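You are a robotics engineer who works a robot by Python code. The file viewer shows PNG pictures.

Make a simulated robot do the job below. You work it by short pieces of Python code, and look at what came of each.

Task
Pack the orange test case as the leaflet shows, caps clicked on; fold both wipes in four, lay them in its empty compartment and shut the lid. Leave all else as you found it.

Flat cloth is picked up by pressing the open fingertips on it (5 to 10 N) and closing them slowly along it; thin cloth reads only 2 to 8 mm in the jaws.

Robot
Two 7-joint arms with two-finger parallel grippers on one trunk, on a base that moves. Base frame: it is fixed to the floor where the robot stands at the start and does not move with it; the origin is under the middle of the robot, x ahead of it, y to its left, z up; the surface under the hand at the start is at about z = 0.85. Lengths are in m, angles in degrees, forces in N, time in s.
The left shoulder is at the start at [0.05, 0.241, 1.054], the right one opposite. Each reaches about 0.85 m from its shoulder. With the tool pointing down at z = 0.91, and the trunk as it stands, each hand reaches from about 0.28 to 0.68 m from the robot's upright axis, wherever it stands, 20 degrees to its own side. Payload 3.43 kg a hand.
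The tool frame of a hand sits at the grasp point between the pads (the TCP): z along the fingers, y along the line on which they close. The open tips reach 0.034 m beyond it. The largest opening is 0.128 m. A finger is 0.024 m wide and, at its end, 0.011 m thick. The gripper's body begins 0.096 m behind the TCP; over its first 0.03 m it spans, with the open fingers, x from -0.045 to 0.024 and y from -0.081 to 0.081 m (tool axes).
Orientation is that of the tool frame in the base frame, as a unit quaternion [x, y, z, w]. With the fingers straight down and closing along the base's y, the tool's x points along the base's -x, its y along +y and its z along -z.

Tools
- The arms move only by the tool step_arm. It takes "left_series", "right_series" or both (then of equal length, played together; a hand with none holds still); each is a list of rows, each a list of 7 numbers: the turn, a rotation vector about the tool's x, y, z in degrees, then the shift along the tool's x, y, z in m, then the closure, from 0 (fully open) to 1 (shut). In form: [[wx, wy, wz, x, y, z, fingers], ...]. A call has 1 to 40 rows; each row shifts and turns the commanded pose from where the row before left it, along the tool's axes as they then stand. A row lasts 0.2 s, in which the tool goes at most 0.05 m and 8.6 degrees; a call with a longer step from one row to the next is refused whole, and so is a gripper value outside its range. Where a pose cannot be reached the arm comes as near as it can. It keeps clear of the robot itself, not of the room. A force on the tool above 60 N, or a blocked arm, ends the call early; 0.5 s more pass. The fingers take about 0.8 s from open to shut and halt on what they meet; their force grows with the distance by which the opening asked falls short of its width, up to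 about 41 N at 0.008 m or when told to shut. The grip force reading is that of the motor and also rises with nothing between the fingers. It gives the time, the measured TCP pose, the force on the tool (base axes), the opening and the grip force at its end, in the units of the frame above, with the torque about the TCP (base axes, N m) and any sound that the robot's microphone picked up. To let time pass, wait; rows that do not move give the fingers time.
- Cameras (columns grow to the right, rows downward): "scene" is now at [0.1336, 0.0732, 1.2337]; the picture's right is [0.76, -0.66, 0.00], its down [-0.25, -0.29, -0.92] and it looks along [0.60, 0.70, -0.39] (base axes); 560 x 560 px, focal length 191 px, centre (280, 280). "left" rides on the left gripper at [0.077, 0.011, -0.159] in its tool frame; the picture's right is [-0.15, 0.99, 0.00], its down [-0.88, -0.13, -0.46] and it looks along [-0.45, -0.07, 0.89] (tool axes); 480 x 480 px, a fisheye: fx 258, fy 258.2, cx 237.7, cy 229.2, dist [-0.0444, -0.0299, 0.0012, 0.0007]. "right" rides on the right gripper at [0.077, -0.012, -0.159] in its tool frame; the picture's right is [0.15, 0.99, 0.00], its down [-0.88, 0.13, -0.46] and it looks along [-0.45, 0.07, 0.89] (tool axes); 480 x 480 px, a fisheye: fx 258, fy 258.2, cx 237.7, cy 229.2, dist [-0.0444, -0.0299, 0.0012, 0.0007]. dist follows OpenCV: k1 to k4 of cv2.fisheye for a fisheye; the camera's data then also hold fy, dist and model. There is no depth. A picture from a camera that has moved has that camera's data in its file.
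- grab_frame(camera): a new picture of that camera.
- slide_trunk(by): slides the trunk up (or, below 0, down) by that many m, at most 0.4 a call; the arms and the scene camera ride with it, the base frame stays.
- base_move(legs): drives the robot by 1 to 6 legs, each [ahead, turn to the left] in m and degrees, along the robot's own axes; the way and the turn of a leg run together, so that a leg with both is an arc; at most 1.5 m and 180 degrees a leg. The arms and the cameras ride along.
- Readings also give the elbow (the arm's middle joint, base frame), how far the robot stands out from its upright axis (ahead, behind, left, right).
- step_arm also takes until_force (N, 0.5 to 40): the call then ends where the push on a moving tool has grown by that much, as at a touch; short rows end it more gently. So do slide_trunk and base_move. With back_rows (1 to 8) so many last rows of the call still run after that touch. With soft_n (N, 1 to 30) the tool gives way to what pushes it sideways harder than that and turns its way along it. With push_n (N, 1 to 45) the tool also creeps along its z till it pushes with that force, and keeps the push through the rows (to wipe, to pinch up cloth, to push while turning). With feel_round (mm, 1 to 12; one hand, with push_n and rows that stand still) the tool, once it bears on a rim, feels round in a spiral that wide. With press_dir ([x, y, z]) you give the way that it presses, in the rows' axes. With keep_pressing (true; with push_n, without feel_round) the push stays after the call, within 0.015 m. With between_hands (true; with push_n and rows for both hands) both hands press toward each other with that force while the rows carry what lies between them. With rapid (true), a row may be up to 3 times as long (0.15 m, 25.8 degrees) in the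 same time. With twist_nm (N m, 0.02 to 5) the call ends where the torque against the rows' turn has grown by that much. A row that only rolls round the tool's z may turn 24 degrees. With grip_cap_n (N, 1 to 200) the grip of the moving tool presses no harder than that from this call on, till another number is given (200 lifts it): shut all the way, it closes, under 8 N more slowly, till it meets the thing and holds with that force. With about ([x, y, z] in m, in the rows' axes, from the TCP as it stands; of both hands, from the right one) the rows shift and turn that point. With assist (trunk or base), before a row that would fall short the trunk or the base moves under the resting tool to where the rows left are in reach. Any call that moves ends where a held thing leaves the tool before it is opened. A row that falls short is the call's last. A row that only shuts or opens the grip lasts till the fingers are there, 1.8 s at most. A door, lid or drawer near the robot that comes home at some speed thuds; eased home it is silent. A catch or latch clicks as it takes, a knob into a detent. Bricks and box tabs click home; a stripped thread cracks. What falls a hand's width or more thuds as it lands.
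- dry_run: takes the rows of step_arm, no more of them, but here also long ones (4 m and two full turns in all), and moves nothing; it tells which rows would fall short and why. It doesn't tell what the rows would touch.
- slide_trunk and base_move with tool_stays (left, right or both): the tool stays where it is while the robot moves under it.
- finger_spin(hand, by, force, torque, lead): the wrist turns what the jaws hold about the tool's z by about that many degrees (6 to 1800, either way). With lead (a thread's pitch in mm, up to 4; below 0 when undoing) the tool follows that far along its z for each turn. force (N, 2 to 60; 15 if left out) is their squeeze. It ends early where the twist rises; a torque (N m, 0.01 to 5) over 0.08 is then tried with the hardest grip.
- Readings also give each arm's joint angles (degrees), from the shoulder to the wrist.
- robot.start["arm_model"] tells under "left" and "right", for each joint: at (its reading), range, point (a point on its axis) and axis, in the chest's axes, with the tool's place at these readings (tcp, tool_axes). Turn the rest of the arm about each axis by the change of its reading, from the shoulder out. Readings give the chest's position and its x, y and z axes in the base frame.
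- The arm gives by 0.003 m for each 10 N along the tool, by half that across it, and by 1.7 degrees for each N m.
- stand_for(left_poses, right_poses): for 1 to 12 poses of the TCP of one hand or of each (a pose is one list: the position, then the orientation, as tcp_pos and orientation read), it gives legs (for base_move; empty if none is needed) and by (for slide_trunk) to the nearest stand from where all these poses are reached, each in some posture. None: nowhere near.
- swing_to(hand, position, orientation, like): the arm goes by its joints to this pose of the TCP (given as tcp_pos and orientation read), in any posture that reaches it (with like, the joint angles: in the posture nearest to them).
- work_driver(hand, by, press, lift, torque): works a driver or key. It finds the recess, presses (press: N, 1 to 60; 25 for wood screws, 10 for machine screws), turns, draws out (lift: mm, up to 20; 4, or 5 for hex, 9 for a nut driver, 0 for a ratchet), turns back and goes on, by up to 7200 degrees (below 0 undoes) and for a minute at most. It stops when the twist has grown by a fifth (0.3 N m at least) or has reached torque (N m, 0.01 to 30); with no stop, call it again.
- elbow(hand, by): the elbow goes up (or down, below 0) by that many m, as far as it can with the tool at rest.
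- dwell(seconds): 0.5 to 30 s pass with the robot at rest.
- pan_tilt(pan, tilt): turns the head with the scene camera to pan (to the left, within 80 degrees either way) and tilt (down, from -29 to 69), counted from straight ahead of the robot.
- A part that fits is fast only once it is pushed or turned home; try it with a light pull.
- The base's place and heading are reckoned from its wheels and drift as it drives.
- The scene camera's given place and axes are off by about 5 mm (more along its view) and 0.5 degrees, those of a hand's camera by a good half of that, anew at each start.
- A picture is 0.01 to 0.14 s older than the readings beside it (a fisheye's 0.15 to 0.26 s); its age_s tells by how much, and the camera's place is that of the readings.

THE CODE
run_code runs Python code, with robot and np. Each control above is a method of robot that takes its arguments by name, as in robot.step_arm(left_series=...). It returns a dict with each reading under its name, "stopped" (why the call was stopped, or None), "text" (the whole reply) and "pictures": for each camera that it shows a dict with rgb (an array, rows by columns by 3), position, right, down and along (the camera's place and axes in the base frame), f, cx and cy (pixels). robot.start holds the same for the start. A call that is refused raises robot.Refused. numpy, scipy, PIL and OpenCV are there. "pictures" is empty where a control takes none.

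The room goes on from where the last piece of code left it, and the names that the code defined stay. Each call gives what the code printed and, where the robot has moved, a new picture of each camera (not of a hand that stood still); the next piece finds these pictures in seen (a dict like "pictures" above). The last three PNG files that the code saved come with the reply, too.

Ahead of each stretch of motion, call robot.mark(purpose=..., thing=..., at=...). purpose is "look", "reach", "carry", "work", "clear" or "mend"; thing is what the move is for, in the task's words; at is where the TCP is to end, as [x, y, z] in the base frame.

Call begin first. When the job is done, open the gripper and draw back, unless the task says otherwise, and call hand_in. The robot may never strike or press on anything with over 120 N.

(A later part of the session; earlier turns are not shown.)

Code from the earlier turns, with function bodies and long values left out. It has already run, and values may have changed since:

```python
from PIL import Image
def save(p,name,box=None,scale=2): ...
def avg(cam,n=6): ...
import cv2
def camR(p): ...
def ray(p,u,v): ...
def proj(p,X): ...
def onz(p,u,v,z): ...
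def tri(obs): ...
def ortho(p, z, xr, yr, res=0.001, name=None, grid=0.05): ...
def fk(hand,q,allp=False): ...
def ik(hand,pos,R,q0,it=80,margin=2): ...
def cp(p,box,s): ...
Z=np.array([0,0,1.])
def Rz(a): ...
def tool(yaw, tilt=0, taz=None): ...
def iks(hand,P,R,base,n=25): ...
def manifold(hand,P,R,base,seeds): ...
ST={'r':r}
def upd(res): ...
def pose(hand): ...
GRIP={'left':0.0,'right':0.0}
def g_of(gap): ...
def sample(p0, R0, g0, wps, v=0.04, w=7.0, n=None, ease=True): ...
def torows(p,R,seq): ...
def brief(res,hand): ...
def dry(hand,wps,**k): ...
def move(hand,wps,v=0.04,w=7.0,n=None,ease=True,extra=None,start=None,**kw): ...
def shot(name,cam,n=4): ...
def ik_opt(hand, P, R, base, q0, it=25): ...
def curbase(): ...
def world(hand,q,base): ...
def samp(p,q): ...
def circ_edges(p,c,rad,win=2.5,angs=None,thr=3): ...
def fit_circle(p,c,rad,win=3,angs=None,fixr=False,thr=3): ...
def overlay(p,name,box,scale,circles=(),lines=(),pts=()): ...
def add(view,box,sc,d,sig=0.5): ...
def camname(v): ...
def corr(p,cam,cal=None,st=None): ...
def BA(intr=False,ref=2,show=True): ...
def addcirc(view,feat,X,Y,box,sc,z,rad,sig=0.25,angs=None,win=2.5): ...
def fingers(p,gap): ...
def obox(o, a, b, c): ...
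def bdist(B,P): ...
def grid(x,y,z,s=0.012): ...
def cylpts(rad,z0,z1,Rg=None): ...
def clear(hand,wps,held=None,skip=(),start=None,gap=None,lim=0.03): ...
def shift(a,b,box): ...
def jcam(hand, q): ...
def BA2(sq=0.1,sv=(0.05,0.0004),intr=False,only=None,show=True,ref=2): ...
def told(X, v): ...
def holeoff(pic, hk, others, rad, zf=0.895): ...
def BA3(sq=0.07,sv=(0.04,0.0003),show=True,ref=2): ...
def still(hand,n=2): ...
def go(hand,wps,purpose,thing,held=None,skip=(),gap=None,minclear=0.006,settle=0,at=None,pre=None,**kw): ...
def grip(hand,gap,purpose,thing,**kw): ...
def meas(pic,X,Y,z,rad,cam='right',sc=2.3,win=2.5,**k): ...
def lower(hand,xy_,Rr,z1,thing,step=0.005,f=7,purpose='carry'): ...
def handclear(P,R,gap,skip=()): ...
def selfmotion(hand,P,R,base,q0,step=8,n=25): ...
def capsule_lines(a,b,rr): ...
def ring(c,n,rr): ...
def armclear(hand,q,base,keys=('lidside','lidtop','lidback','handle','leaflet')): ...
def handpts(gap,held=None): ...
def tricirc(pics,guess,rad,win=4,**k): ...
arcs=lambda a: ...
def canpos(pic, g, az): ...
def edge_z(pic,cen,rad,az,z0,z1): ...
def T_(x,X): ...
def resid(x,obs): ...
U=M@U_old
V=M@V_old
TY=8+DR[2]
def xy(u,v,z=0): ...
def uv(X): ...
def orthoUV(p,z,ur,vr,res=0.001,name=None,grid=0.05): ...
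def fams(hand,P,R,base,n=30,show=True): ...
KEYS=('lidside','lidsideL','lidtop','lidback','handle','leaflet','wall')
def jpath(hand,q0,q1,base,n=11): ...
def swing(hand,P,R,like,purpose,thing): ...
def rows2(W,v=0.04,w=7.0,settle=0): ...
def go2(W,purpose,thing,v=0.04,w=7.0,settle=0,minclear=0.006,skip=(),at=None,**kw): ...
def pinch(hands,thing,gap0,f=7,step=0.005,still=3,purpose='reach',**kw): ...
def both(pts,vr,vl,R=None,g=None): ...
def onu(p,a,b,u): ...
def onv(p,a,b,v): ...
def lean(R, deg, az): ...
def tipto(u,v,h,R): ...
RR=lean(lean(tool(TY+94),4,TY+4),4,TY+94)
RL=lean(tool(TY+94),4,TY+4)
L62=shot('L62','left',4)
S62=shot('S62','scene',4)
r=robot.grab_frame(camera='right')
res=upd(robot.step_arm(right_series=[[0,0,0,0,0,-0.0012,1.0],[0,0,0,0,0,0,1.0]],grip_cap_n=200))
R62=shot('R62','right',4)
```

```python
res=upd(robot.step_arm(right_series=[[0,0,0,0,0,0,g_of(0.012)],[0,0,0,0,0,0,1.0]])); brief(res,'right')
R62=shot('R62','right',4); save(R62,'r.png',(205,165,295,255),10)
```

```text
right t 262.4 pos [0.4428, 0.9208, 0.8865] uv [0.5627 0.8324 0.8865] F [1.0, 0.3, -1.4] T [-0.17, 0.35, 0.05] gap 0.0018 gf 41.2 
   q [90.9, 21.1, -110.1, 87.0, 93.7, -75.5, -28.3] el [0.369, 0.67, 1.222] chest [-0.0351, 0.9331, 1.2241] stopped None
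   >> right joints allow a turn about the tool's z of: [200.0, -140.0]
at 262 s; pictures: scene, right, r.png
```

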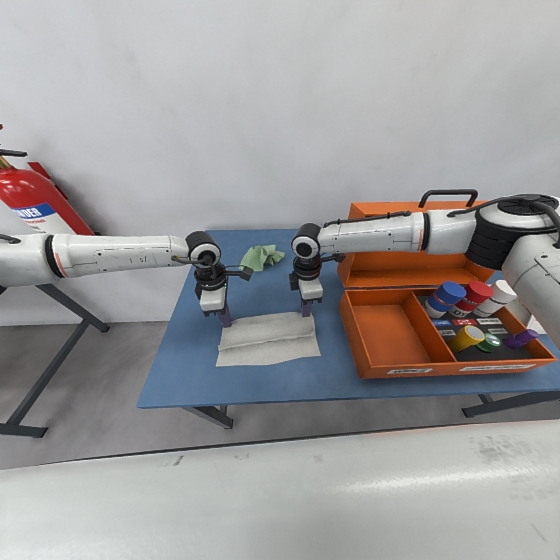

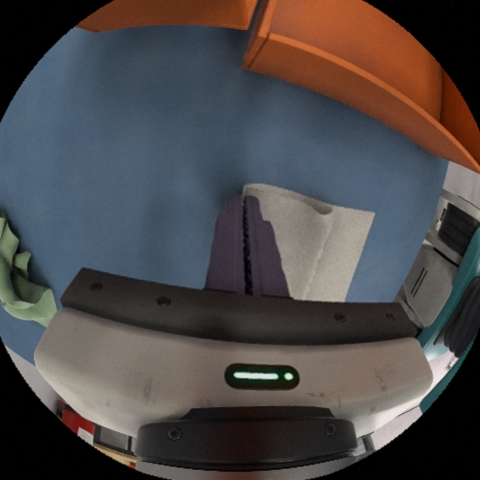

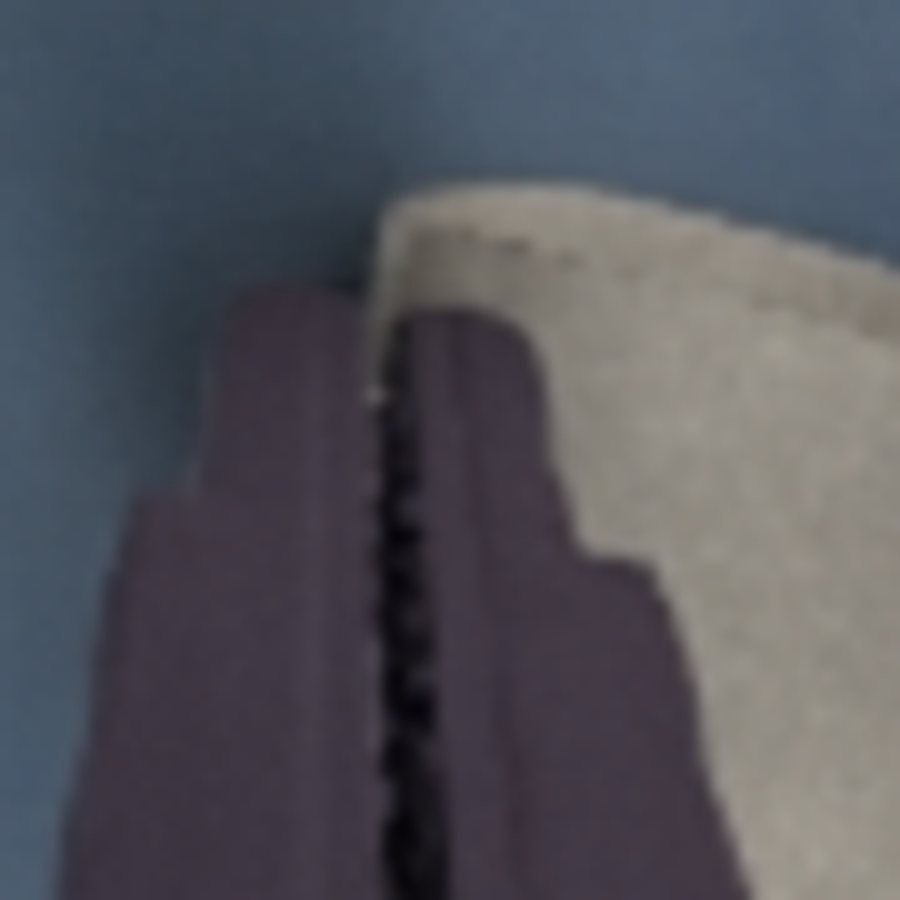

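```python
def dry2(W,v=0.3,w=40):
    out={}
    n=max(len(x) for x in W.values())
    for h,wps in W.items():
        seq=[(np.array(x[0]),x[1],x[2] if len(x)>2 else GRIP[h]) for x in wps]
        out[h+'_series']=torows(*pose(h),seq)
    return robot.dry_run(**out)['text']
def pair(u,v,h,az,d=0.05,lr=10,ll=20,g=1.0):
    # az: table azimuth from the right hand to the left hand (90 = side by side)
    e=np.array([np.cos(np.radians(az)),np.sin(np.radians(az))]); R0=tool(TY+az)
    Rr=lean(R0,lr,TY+az+180); Rl=lean(R0,ll,TY+az)
    return (tipto(u-d*e[0],v-d*e[1],h,Rr),Rr,g),(tipto(u+d*e[0],v+d*e[1],h,Rl),Rl,g)
def dryp(ps):
    return dry2({'right':[p[0] for p in ps],'left':[p[1] for p in ps]})
up=((xy(0.5,0.83,1.05),RR),(xy(0.5,1.07,1.05),RL))
print('A',dryp([up,pair(0.5,0.95,0.1,0),pair(0.5,0.95,0.0,0),pair(0.5,0.95,0.15,0),pair(0.5,0.85,0.24,45),pair(0.52,0.75,0.24,90),pair(0.52,0.617,0.24,90),pair(0.52,0.617,0.15,90),pair(0.40,0.617,0.01,90)]))
print('B',dryp([up,pair(0.5,0.95,0.1,90),pair(0.5,0.95,0.0,90),pair(0.5,0.95,0.15,90),pair(0.5,0.85,0.24,90),pair(0.52,0.75,0.24,90),pair(0.52,0.617,0.24,90),pair(0.52,0.617,0.15,90),pair(0.40,0.617,0.01,90)]))
base=curbase()
for args in ((0.52,0.617,0.24,90),(0.53,0.617,0.14,90),(0.40,0.617,0.01,90)):
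    for h,p in zip(('right','left'),pair(*args)):
        r=ik_opt(h,p[0],p[1],base,ST['r'][h+'_joint angles']); print(args,h,None if r is None else (round(r[0]),r[1].round(0).tolist(),uv(r[2]).round(2).tolist(),armclear(h,r[1],base,KEYS)))
```

```text
A left hand would fall short: row 7, 8, 9 (row 7: the arm would meet the robot's body; short by 0.024 m and 0.0 degrees; no clear posture reaches the last pose from here; it does with the tool turned by [-9.0, -12.0, 4.0] degrees about the base axes; with assist the robot looks for a place from which the rows are in reach)
B left hand would fall short: row 7, 8, 9 (row 7: the arm would meet the robot's body; short by 0.022 m and 0.0 degrees; no clear posture reaches the last pose from here; it does with the tool turned by [-9.0, -12.0, 4.0] degrees about the base axes; with assist the robot looks for a place from which the rows are in reach)
(0.52, 0.617, 0.24, 90) right (19, [130.0, 71.0, -115.0, 98.0, 113.0, -96.0, -61.0], [0.25, 0.4, 1.29], (0.184, 'wristcyl', 'handle'))
(0.52, 0.617, 0.24, 90) left (0, [108.0, -22.0, -91.0, 49.0, -66.0, 76.0, -19.0], [0.41, 1.04, 1.31], (0.18, 'wristcyl', 'lidsideL'))
(0.53, 0.617, 0.14, 90) right (29, [108.0, 74.0, -106.0, 101.0, 104.0, -86.0, -62.0], [0.26, 0.4, 1.25], (0.099, 'wristcyl', 'lidtop'))
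(0.53, 0.617, 0.14, 90) left (1, [92.0, -22.0, -89.0, 52.0, -82.0, 72.0, -18.0], [0.42, 1.04, 1.24], (0.092, 'wristcyl', 'lidsideL'))
(0.4, 0.617, 0.01, 90) right (19, [19.0, 95.0, -43.0, 125.0, 89.0, -62.0, -59.0], [0.16, 0.38, 1.24], (0.182, 'wristcyl', 'lidtop'))
(0.4, 0.617, 0.01, 90) left (5, [67.0, -18.0, -90.0, 78.0, -115.0, 72.0, 5.0], [0.41, 1.06, 1.11], (0.166, 'wristcyl', 'lidsideL'))
at 262 s; pictures: scene
```

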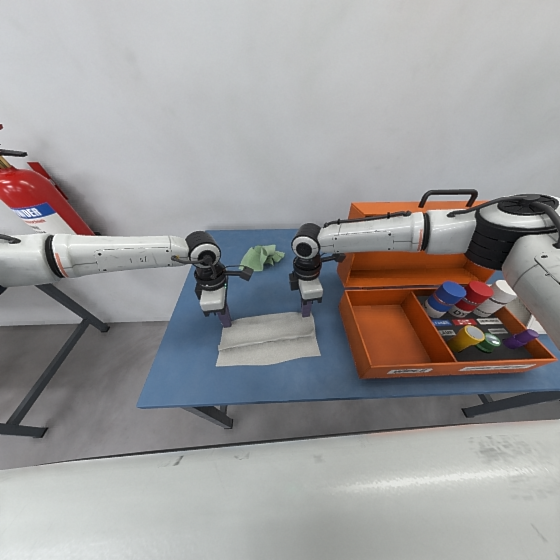

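```python
def tip(hand): p,R=pose(hand); return p+0.034*R[:,2]
def pairpath(keys,dist=None,Rr=None,Rl=None,upright=True):
    # keys: (u,v,h,az) of the middle between both fingertips; az = table azimuth from right to left hand
    tr,tl=tip('right'),tip('left'); a=uv(tl)-uv(tr); az0=np.degrees(np.arctan2(a[1],a[0])); d=(dist or np.hypot(a[0],a[1]))/2
    Rr=pose('right')[1] if Rr is None else Rr; Rl=pose('left')[1] if Rl is None else Rl
    W={'right':[],'left':[]}
    for u,v,h,az in keys:
        e=np.array([np.cos(np.radians(az)),np.sin(np.radians(az))])
        for hand,sg,R in (('right',-1,Rr),('left',1,Rl)):
            R2=Rz(az-az0)@R; W[hand].append((tipto(u+sg*d*e[0],v+sg*d*e[1],h,R2),R2))
    return W,az0
a=uv(tip('left'))-uv(tip('right')); az0=np.degrees(np.arctan2(a[1],a[0])); m=uv((tip('left')+tip('right'))/2); print(az0,m,np.hypot(*a[:2]))
R0=tool(TY+az0)
W,_=pairpath([(0.54,0.952,0.035,az0),(0.50,0.955,0.12,az0),(0.50,0.96,0.17,az0-10),(0.505,0.975,0.175,70),(0.51,0.99,0.175,45),(0.517,1.0,0.175,18)],Rr=R0,Rl=R0)
res=go2(W,'mend','white wipe',v=0.03,w=6.5,settle=4)
if res is not None:
    R63=shot('R63','right',4); L63=shot('L63','left',4); S63=shot('S63','scene',4)
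    save(S63,'s.png',(140,200,380,420),4); save(R63,'r.png',None,2); save(L63,'l.png',None,2)
```

```text
95.6079191044923 [0.54876743 0.95030357 0.85337768] 0.24200229555619218
clear: {'lidsideL': (0.014, 'cam', [0.557, 0.832, 0.904])}
clear: {}
right t 266.9 pos [0.2607, 1.0218, 1.0563] uv [0.4012 0.9637 1.0563] F [2.8, -1.2, -1.7] T [0.04, 0.62, -0.01] gap 0.0018 gf 40.7 
   q [117.5, 7.2, -100.8, 110.7, 113.6, -74.7, 80.7] el [0.336, 0.74, 1.364] chest [-0.0347, 0.9333, 1.2242] stopped None
   >> left joints allow a turn about the tool's z of: [60.0, -300.0]
   >> right joints allow a turn about the tool's z of: [120.0, -260.0]
   err mm [-0.9  1.  -2.7]
left t 266.9 pos [0.4737, 1.1342, 1.0564] uv [0.6306 1.037  1.0564] F [-1.8, 2.0, -1.3] T [-0.41, -0.22, -0.18] gap 0.0025 gf 16.7 
   q [100.6, 20.3, -94.2, 74.3, -80.7, 92.0, -109.2] el [0.239, 1.323, 1.277] chest [-0.0347, 0.9333, 1.2242] stopped None
   >> left joints allow a turn about the tool's z of: [60.0, -300.0]
   >> right joints allow a turn about the tool's z of: [120.0, -260.0]
   err mm [-1.4 -0.6 -2.6]
at 267 s; pictures: scene, right, left, s.png, r.png, l.png
```

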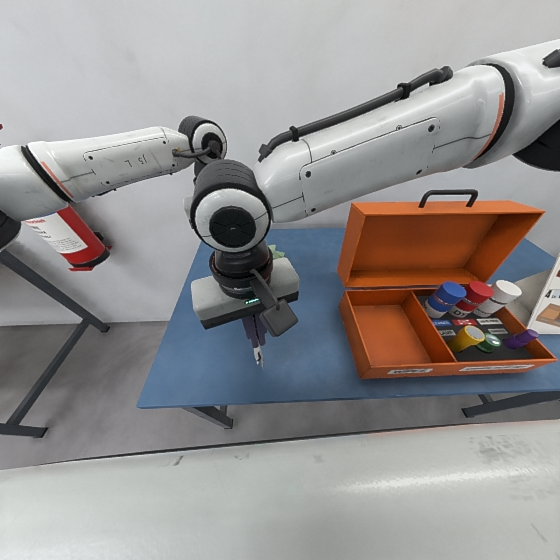

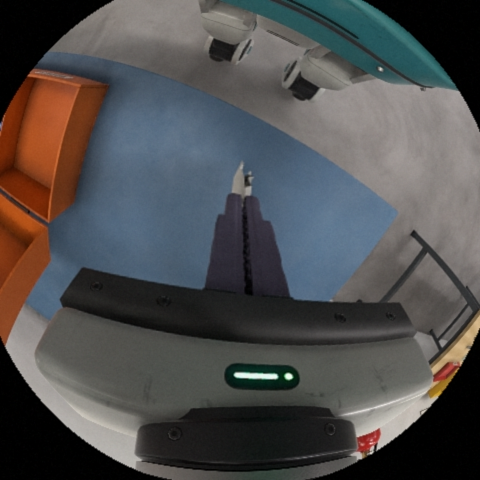

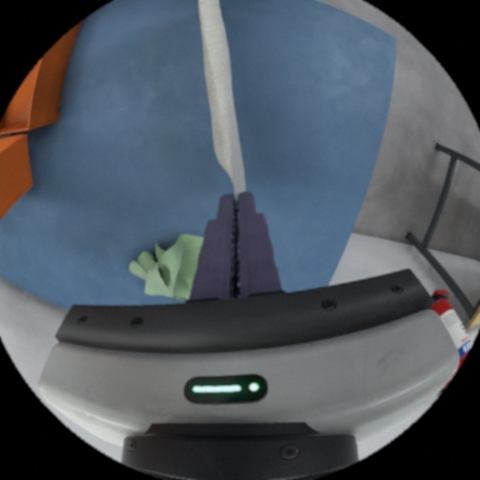

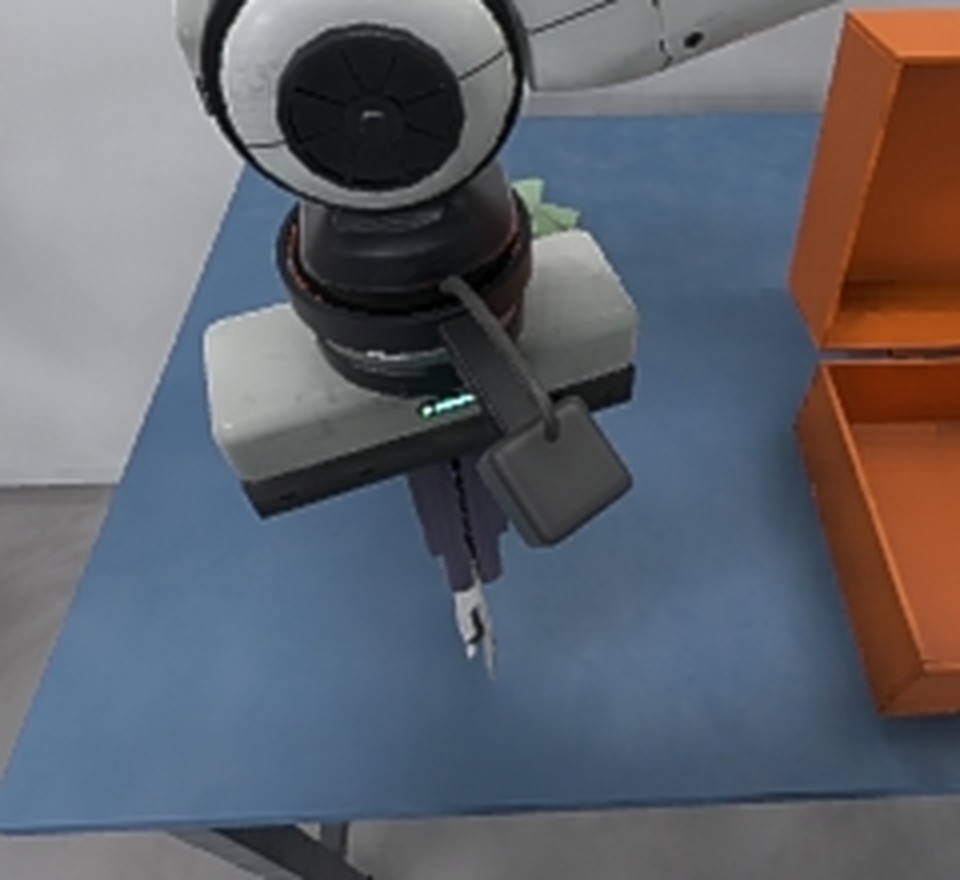

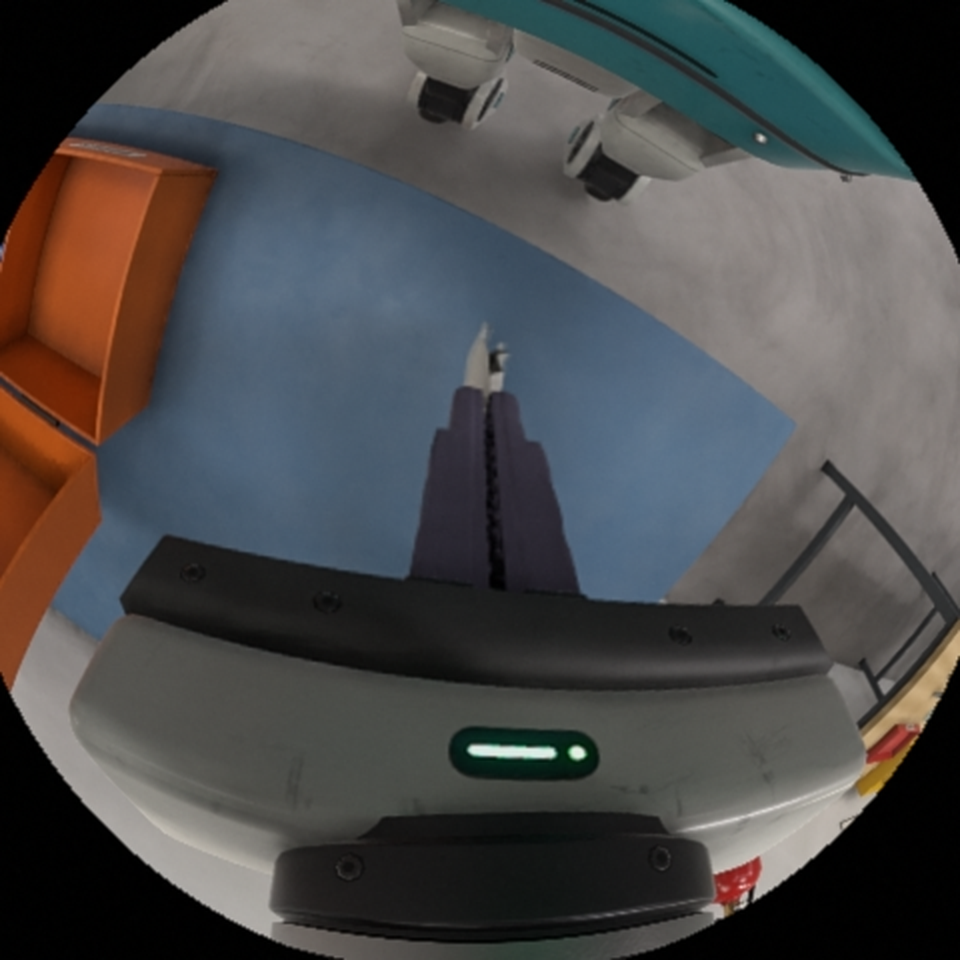

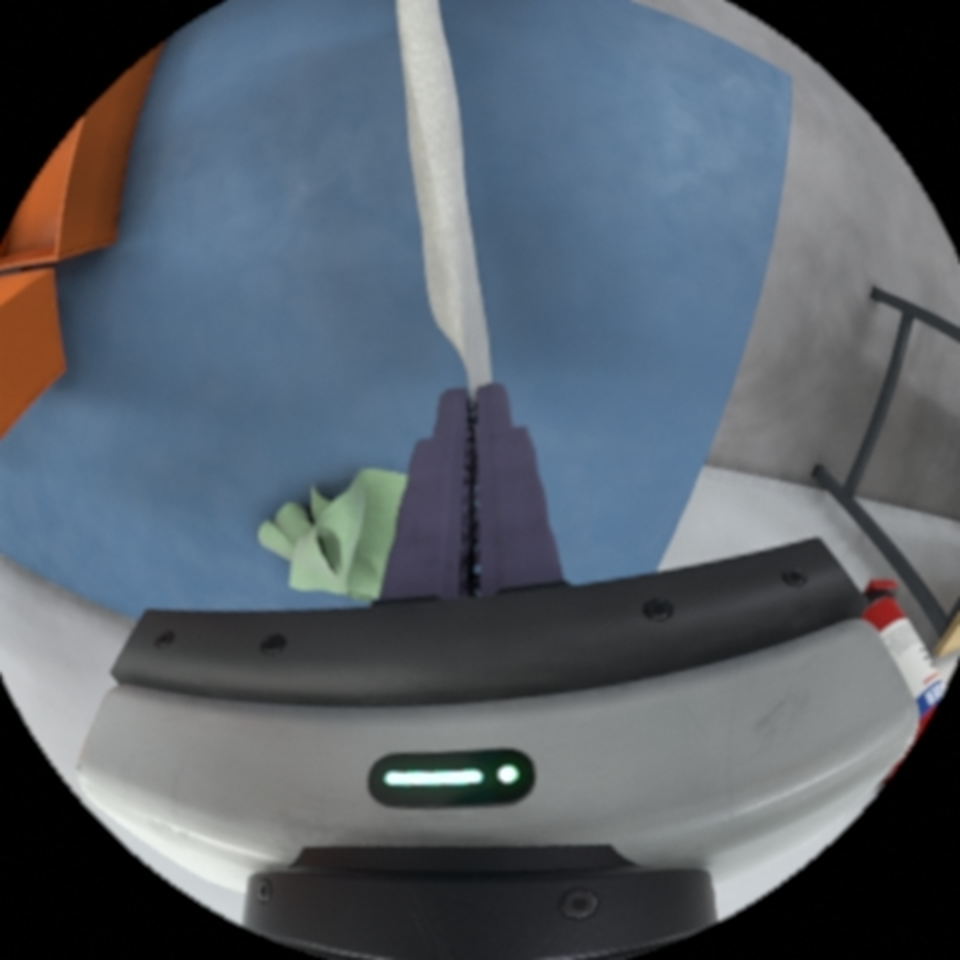

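```python
R63=shot('R63','right',12); S63=shot('S63','scene',12)
save(S63,'s.png',(240,332,280,377),20); save(R63,'r.png',(222,152,267,202),18)
```

```text
at 267 s; pictures: s.png, r.png
```

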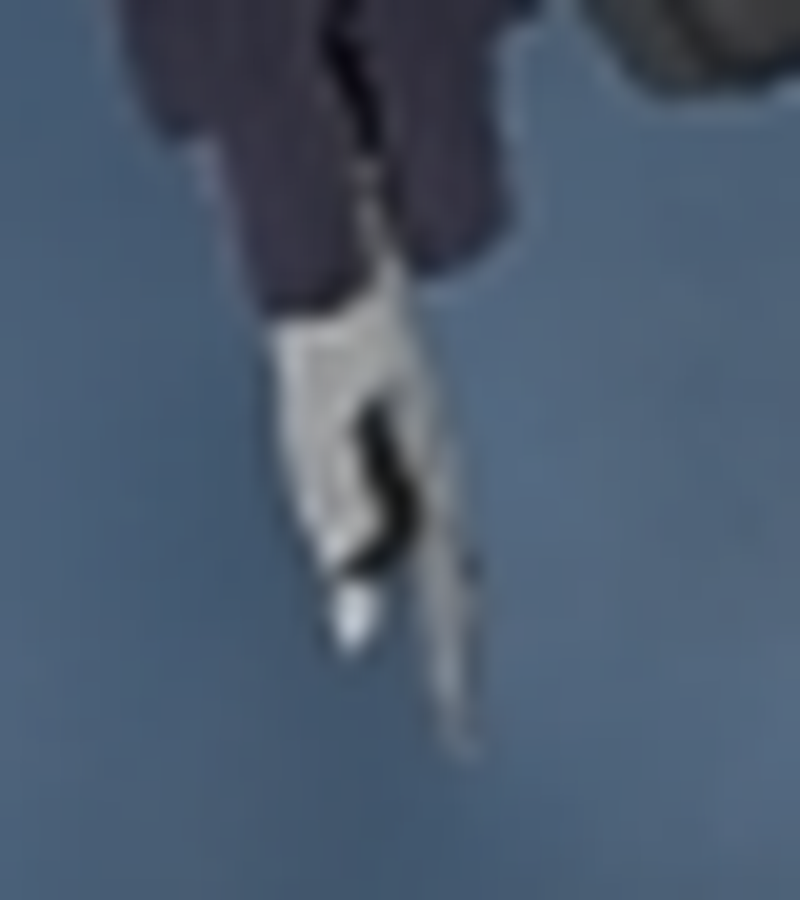

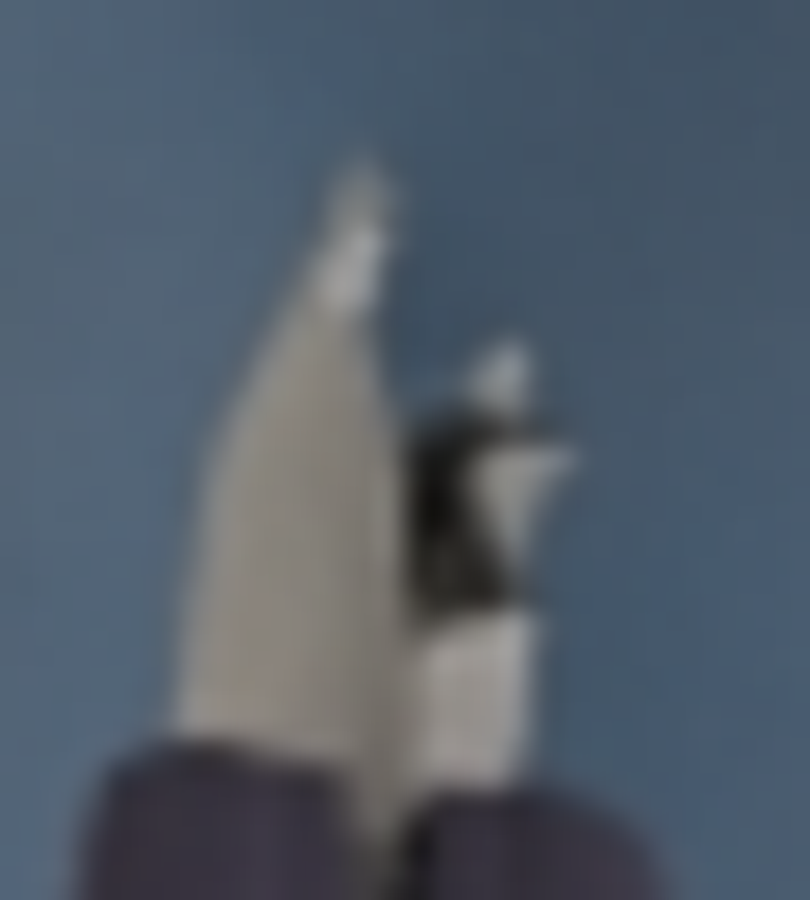

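```python
s=cp(corr(S63,'scene'),(240,332),20); r=cp(corr(R63,'right'),(222,152),18)
for k,o in {'bottom':[s(460,755),r(365,155)],'top':[s(350,655),r(515,340)],'kink':[s(335,575),r(578,455)]}.items():
    X,e=tri(o); print(k,uv(X).round(4),e, 'on plane', [uv(onu(*x,0.379)).round(3).tolist() for x in o])
print(uv(tip('right')))
```

```text
bottom [0.3911 0.9617 0.8851] [[0.3, 0.1], [0.3, 0.4]] on plane [[0.379, 0.96, 0.924], [0.379, 0.954, 0.949]]
top [0.3911 0.972  0.9214] [[0.2, 0.1], [0.3, 0.4]] on plane [[0.379, 0.969, 0.958], [0.379, 0.963, 0.978]]
kink [0.3869 0.9713 0.9601] [[-0.3, -0.2], [-0.3, -0.6]] on plane [[0.379, 0.969, 0.981], [0.379, 0.965, 0.997]]
[0.40124525 0.96367305 1.02230014]
at 267 s; pictures: none, as the robot has not moved
```

```python
e=np.array([np.cos(np.radians(-72)),np.sin(np.radians(-72))]); m0=np.array([0.516,1.0])
keys=[(*(m0+e*s_),h,18) for s_,h in ((0.008,0.138),(0.045,0.115),(0.10,0.062),(0.14,0.022),(0.155,0.007))]
R0=tool(TY+18); a=uv(tip('left'))-uv(tip('right')); Rk=Rz(np.degrees(np.arctan2(a[1],a[0]))-18)@R0
W,_=pairpath(keys,Rr=Rk,Rl=Rk)
res=go2(W,'mend','white wipe',v=0.022,settle=1)
def letgo(hands,gap,shift,rise,thing,purpose='clear',settle=4,R=None):
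    rows={}; g=g_of(gap)
    for h in hands:
        p0,R_=pose(h); sh=shift[h] if isinstance(shift,dict) else shift; rs=rise[h] if isinstance(rise,dict) else rise
        seq=[(p0+sh*t,R_,g_of(gap*t)) for t in (0.4,0.7,1.0)]+[(p0+sh+Z*0.001,R_,g)]*2+[(p0+sh+rs*t,R_,g) for t in (0.12,0.4,0.75,1.0)+(1.0,)*settle]
        rows[h+'_series']=torows(p0,R_,seq); last=seq[-1][0]
    robot.mark(purpose=purpose,thing=thing,at=last.tolist())
    res=upd(robot.step_arm(**rows))
    for h in hands: GRIP[h]=g; brief(res,h)
    return res
if res is not None:
    E=e[0]*U+e[1]*V
    letgo(('left','right'),0.04,E*0.012,Z*0.09,'white wipe')
    R64=shot('R64','right',8); L64=shot('L64','left',8); S64=shot('S64','scene',8)
    save(S64,'s.png',(190,240,370,400),5.5); save(R64,'r.png',None,2); save(L64,'l.png',None,2)
```

```text
clear: {}
clear: {}
NOT RUN left hand would fall short: row 12 (row 12: the arm is stretched; short by 0.009 m and 0.0 degrees; no clear posture reaches the last pose from here; it does with the base 0.1 m ahead and 0.0 to the left; it does with the tool turned by [-4.0, -14.0, 0.0] degrees about the base axes; with assist the robot looks for a place from which the rows are in reach)
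at 267 s; pictures: scene
```

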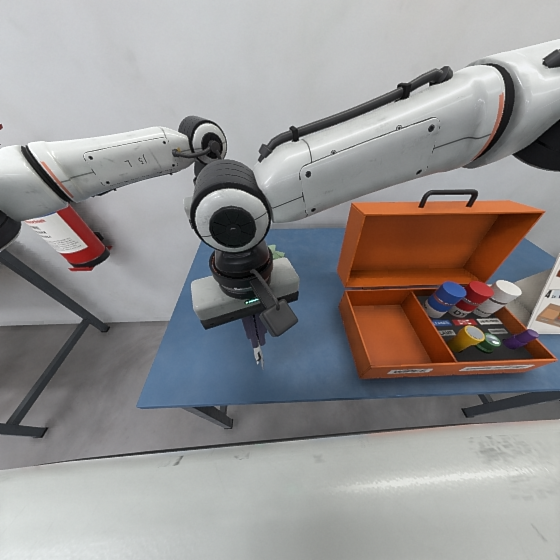

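```python
m0=np.array([0.503,1.025])
keys=[(*(m0+e*s_),h,18) for s_,h in ((0.0,0.148),(0.012,0.135),(0.045,0.115),(0.10,0.062),(0.14,0.022),(0.155,0.007))]
W,_=pairpath(keys,Rr=Rk,Rl=Rk)
res=go2(W,'mend','white wipe',v=0.022,settle=1)
if res is not None:
    E=e[0]*U+e[1]*V
    letgo(('left','right'),0.04,E*0.008,Z*0.09,'white wipe')
    R64=shot('R64','right',8); L64=shot('L64','left',8); S64=shot('S64','scene',8)
    save(S64,'s.png',(190,240,370,400),5.5); save(R64,'r.png',None,2); save(L64,'l.png',None,2)
```

```text
clear: {}
clear: {}
right t 270.3 pos [0.3165, 0.9057, 0.8909] uv [0.4357 0.8396 0.8909] F [0.5, -0.4, -1.6] T [0.04, 0.05, 0.14] gap 0.0018 gf 41.1 
   q [105.3, 22.8, -125.9, 119.9, 88.3, -57.5, 76.0] el [0.36, 0.657, 1.289] chest [-0.0347, 0.9333, 1.2237] stopped None
   >> left joints allow a turn about the tool's z of: [50.0, -290.0]
   >> right joints allow a turn about the tool's z of: [90.0, -240.0]
   err mm [-0.4 -0.8 -0.1]
left t 270.3 pos [0.5288, 1.0197, 0.8915] uv [0.6647 0.9147 0.8915] F [0.0, 1.9, -0.7] T [-0.37, 0.08, -0.08] gap 0.0025 gf 16.4 
   q [82.7, -8.7, -99.2, 36.8, -87.9, 79.6, -117.1] el [0.276, 1.172, 1.182] chest [-0.0347, 0.9333, 1.2237] stopped None
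   >> left joints allow a turn about the tool's z of: [50.0, -290.0]
   >> right joints allow a turn about the tool's z of: [90.0, -240.0]
   err mm [-0.7 -0.3  0.5]
left t 273.0 pos [0.5327, 1.0132, 0.9817] uv [0.6674 0.9076 0.9817] F [0.0, 1.6, -0.6] T [-0.35, 0.04, -0.13] gap 0.0396 gf 0.1 
   q [91.3, -8.6, -95.6, 38.6, -84.7, 87.6, -116.0] el [0.279, 1.173, 1.23] chest [-0.0346, 0.9333, 1.2245] stopped None
   >> left joints allow a turn about the tool's z of: [50.0, -290.0]
   >> right joints allow a turn about the tool's z of: [120.0, -240.0]
right t 273.0 pos [0.32, 0.8988, 0.981] uv [0.438  0.8322 0.981 ] F [1.4, -1.3, -2.8] T [0.16, 0.26, -0.02] gap 0.04 gf 0.1 
   q [115.8, 28.6, -118.4, 123.4, 101.9, -65.6, 69.4] el [0.338, 0.625, 1.338] chest [-0.0346, 0.9333, 1.2245] stopped None
   >> left joints allow a turn about the tool's z of: [50.0, -290.0]
   >> right joints allow a turn about the tool's z of: [120.0, -240.0]
at 273 s; pictures: scene, right, left, s.png, r.png, l.png
```

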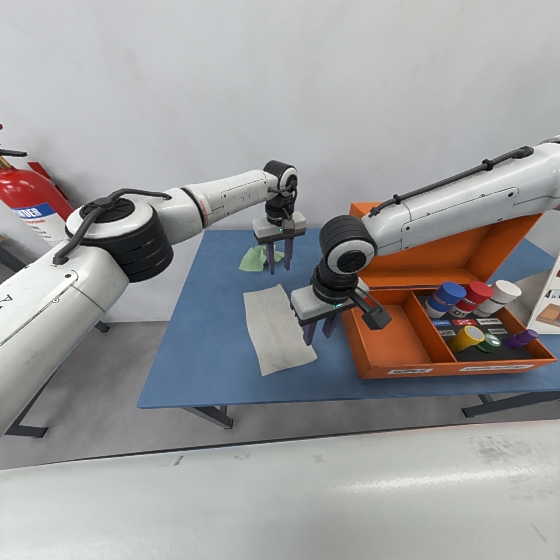

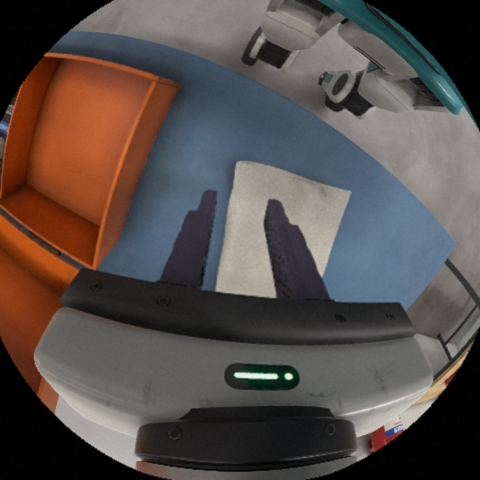

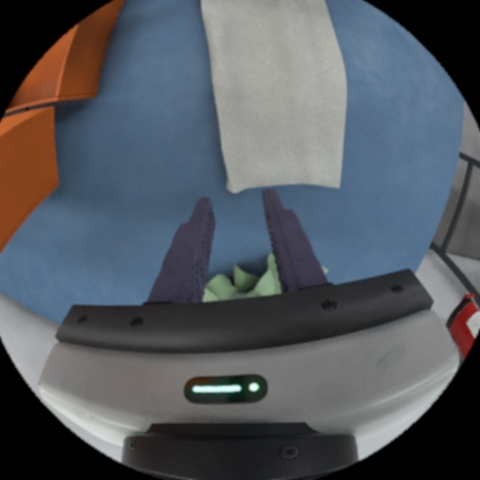

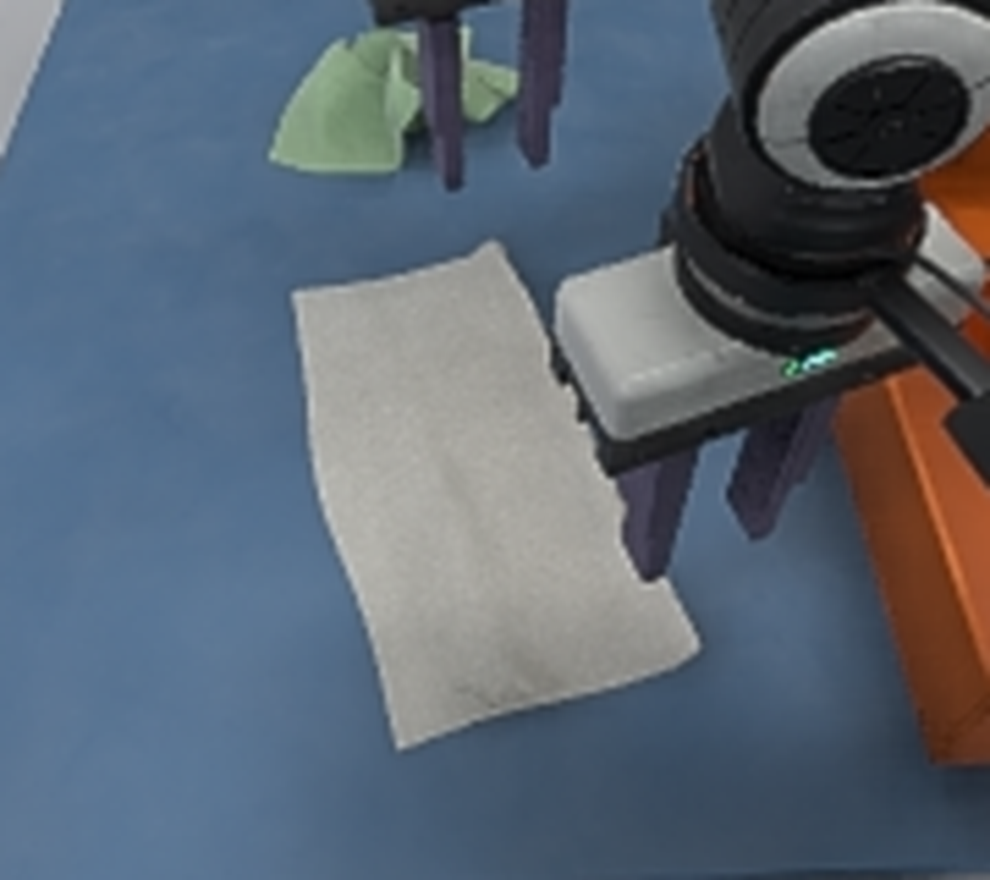

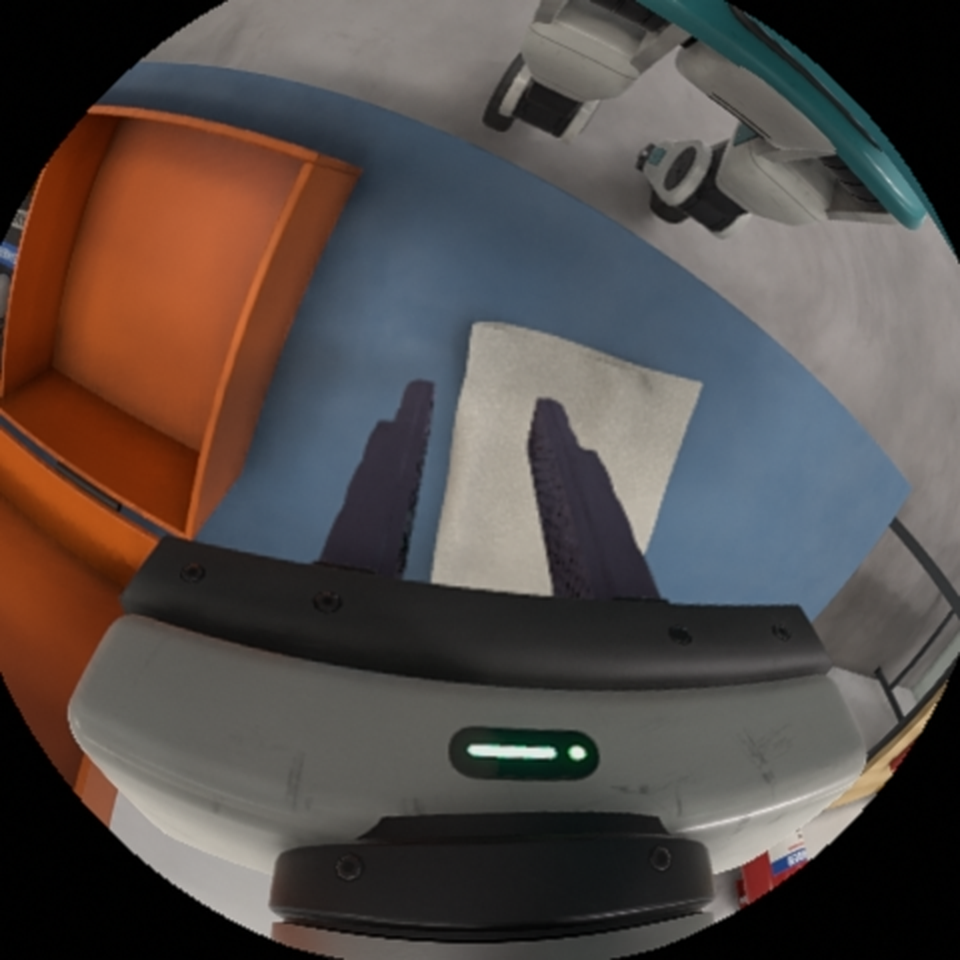

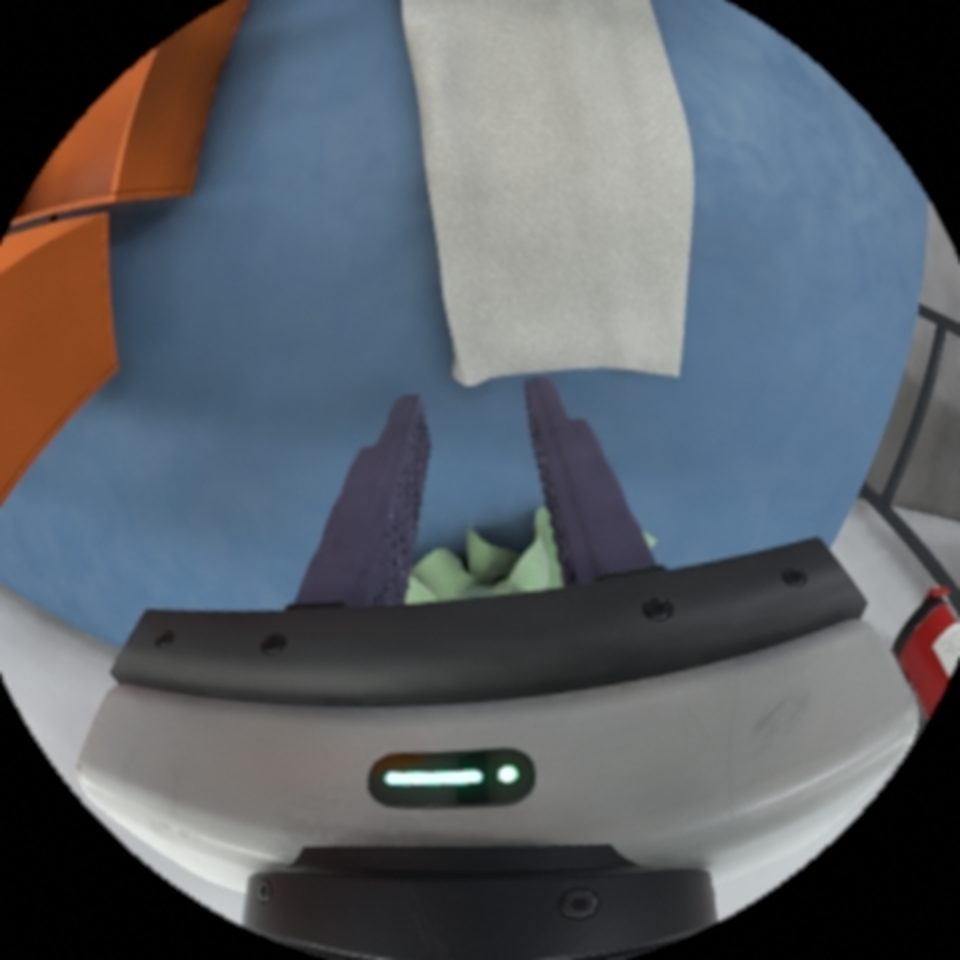

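```python
R64=shot('R64','right',16); L64=shot('L64','left',16); S64=shot('S64','scene',16)
def enh(I,lo=90,hi=215):
    a=np.asarray(I).astype(float); return Image.fromarray(np.clip((a-lo)/(hi-lo)*255,0,255).astype(np.uint8))
Rc=corr(R64,'right'); Lc=corr(L64,'left'); Sc=corr(S64,'scene')
I=[enh(orthoUV(p,0.853,(0.35,0.71),(0.80,1.08),0.0004,grid=0.05)) for p in (Sc,Rc,Lc)]
J=Image.new('RGB',(I[0].width*3,I[0].height)); [J.paste(x,(i*I[0].width,0)) for i,x in enumerate(I)]; J.save('o.png')
save(R64,'r.png',(280,160,365,245),11); enh(Image.open('r.png')).save('r.png')
save(S64,'s.png',(245,335,325,385),12); enh(Image.open('s.png')).save('s.png')
```

```text
at 273 s; pictures: r.png, s.png
```

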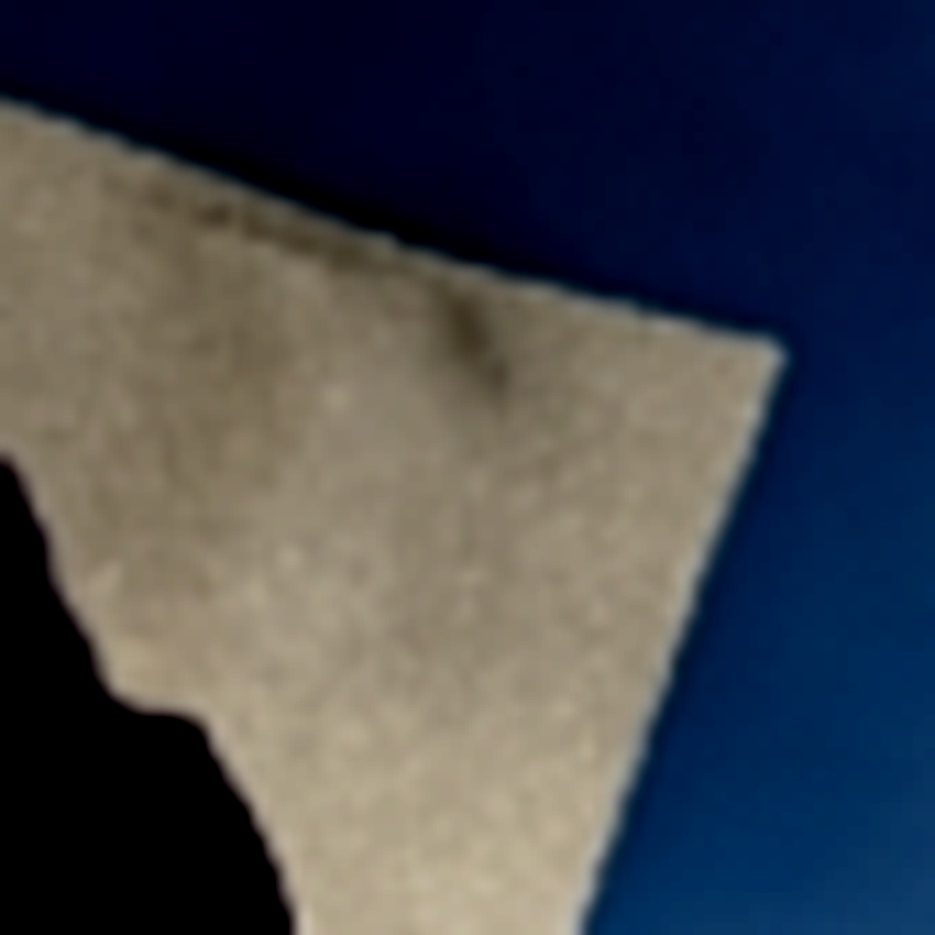

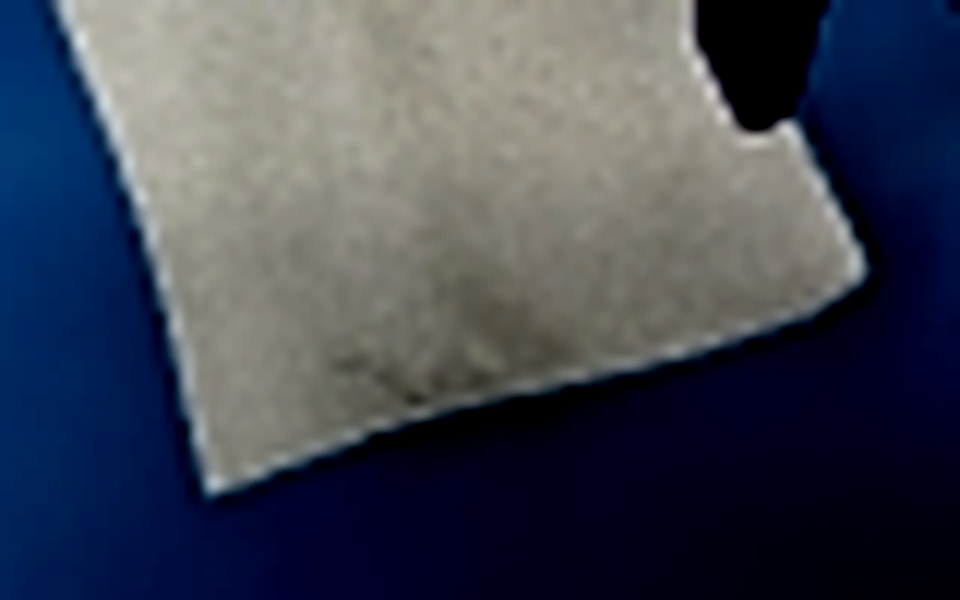

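```python
J.save('o2.png')
save(L64,'l.png',(195,0,365,205),5); enh(Image.open('l.png'),140,215).save('l.png')
save(S64,'s.png',(235,275,325,385),9); enh(Image.open('s.png'),130,200).save('s.png')
```

```text
at 273 s; pictures: l.png, s.png
```

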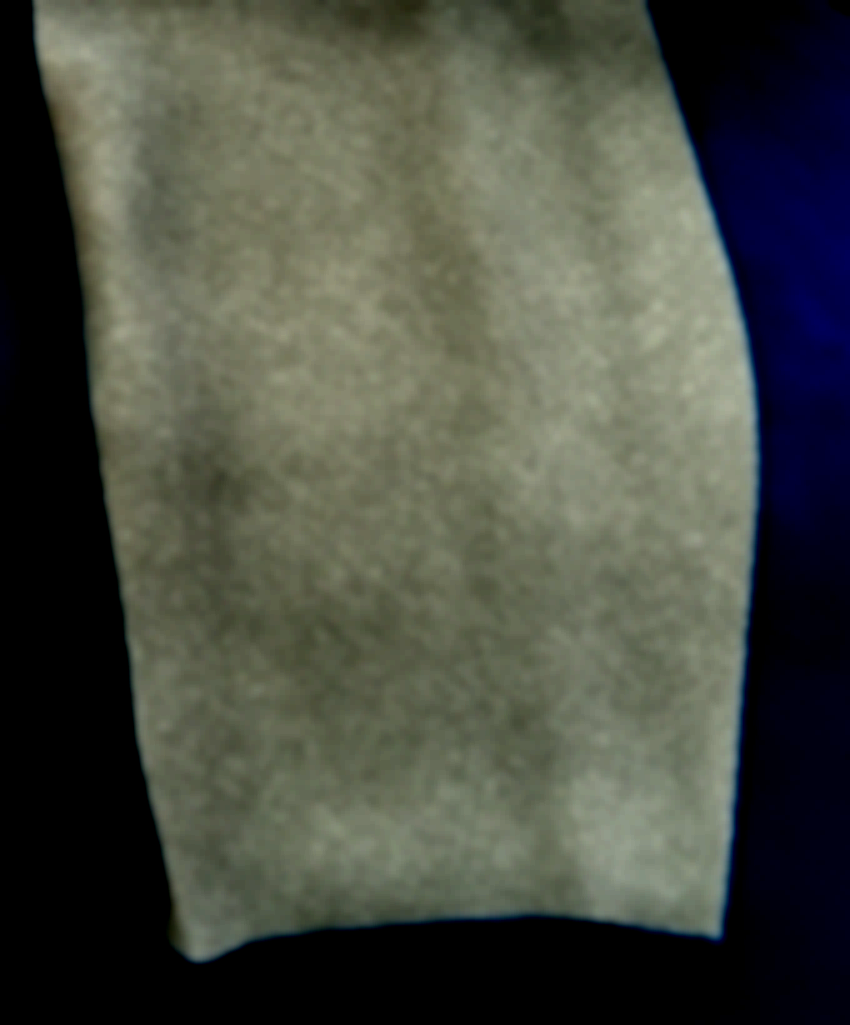

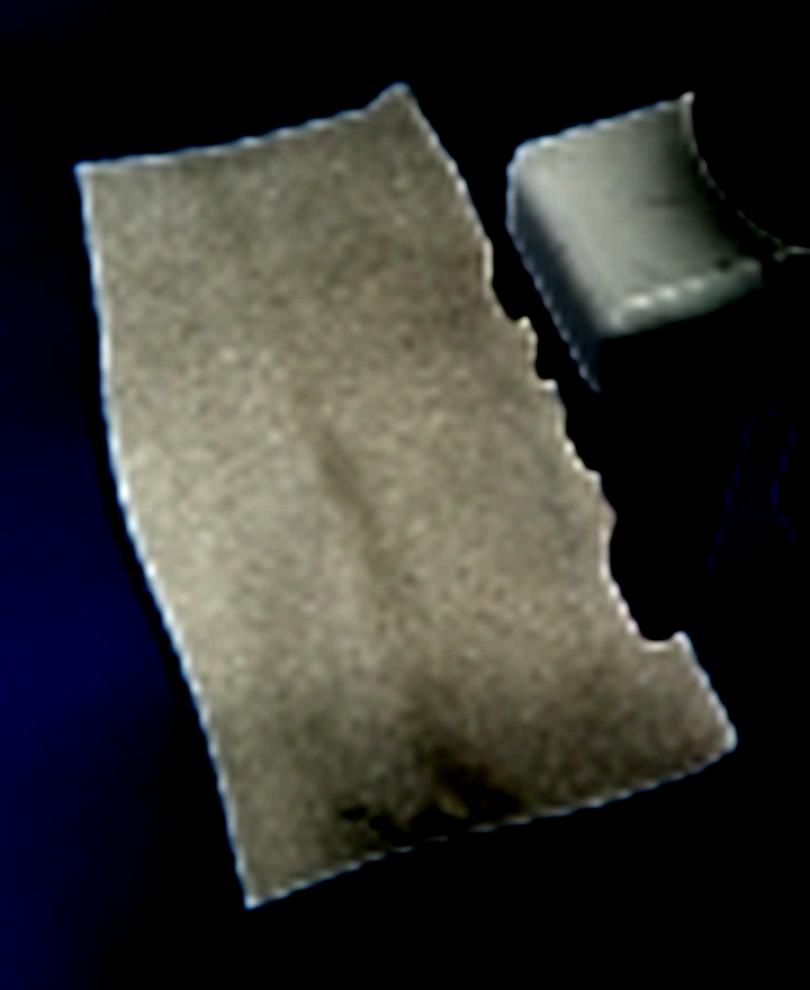

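```python
def hp(I,s1=2.5,s2=25,gain=14):
    a=np.asarray(I).astype(np.float32); g=a.mean(2); m=((a[...,0]>a[...,2]-12)&(g>100)).astype(np.float32)
    m=cv2.erode(m,np.ones((7,7)))
    f=lambda s:cv2.GaussianBlur(g*m,(0,0),s)/np.maximum(cv2.GaussianBlur(m,(0,0),s),1e-3)
    o=np.clip(128+gain*(f(s1)-f(s2)),0,255)*m
    return Image.fromarray(o.astype(np.uint8)).convert('RGB')
for nm,p in (('a',Sc),('b',Rc),('c',Lc)):
    I=orthoUV(p,0.853,(0.35,0.71),(0.80,1.08),0.0005,grid=0); G=orthoUV(p,0.853,(0.35,0.71),(0.80,1.08),0.0005)
    K=Image.new('RGB',(I.width*2,I.height)); K.paste(G,(0,0)); K.paste(hp(I),(I.width,0)); K.save(nm+'.png')
```

```text
at 273 s; pictures: a.png, b.png, c.png
```

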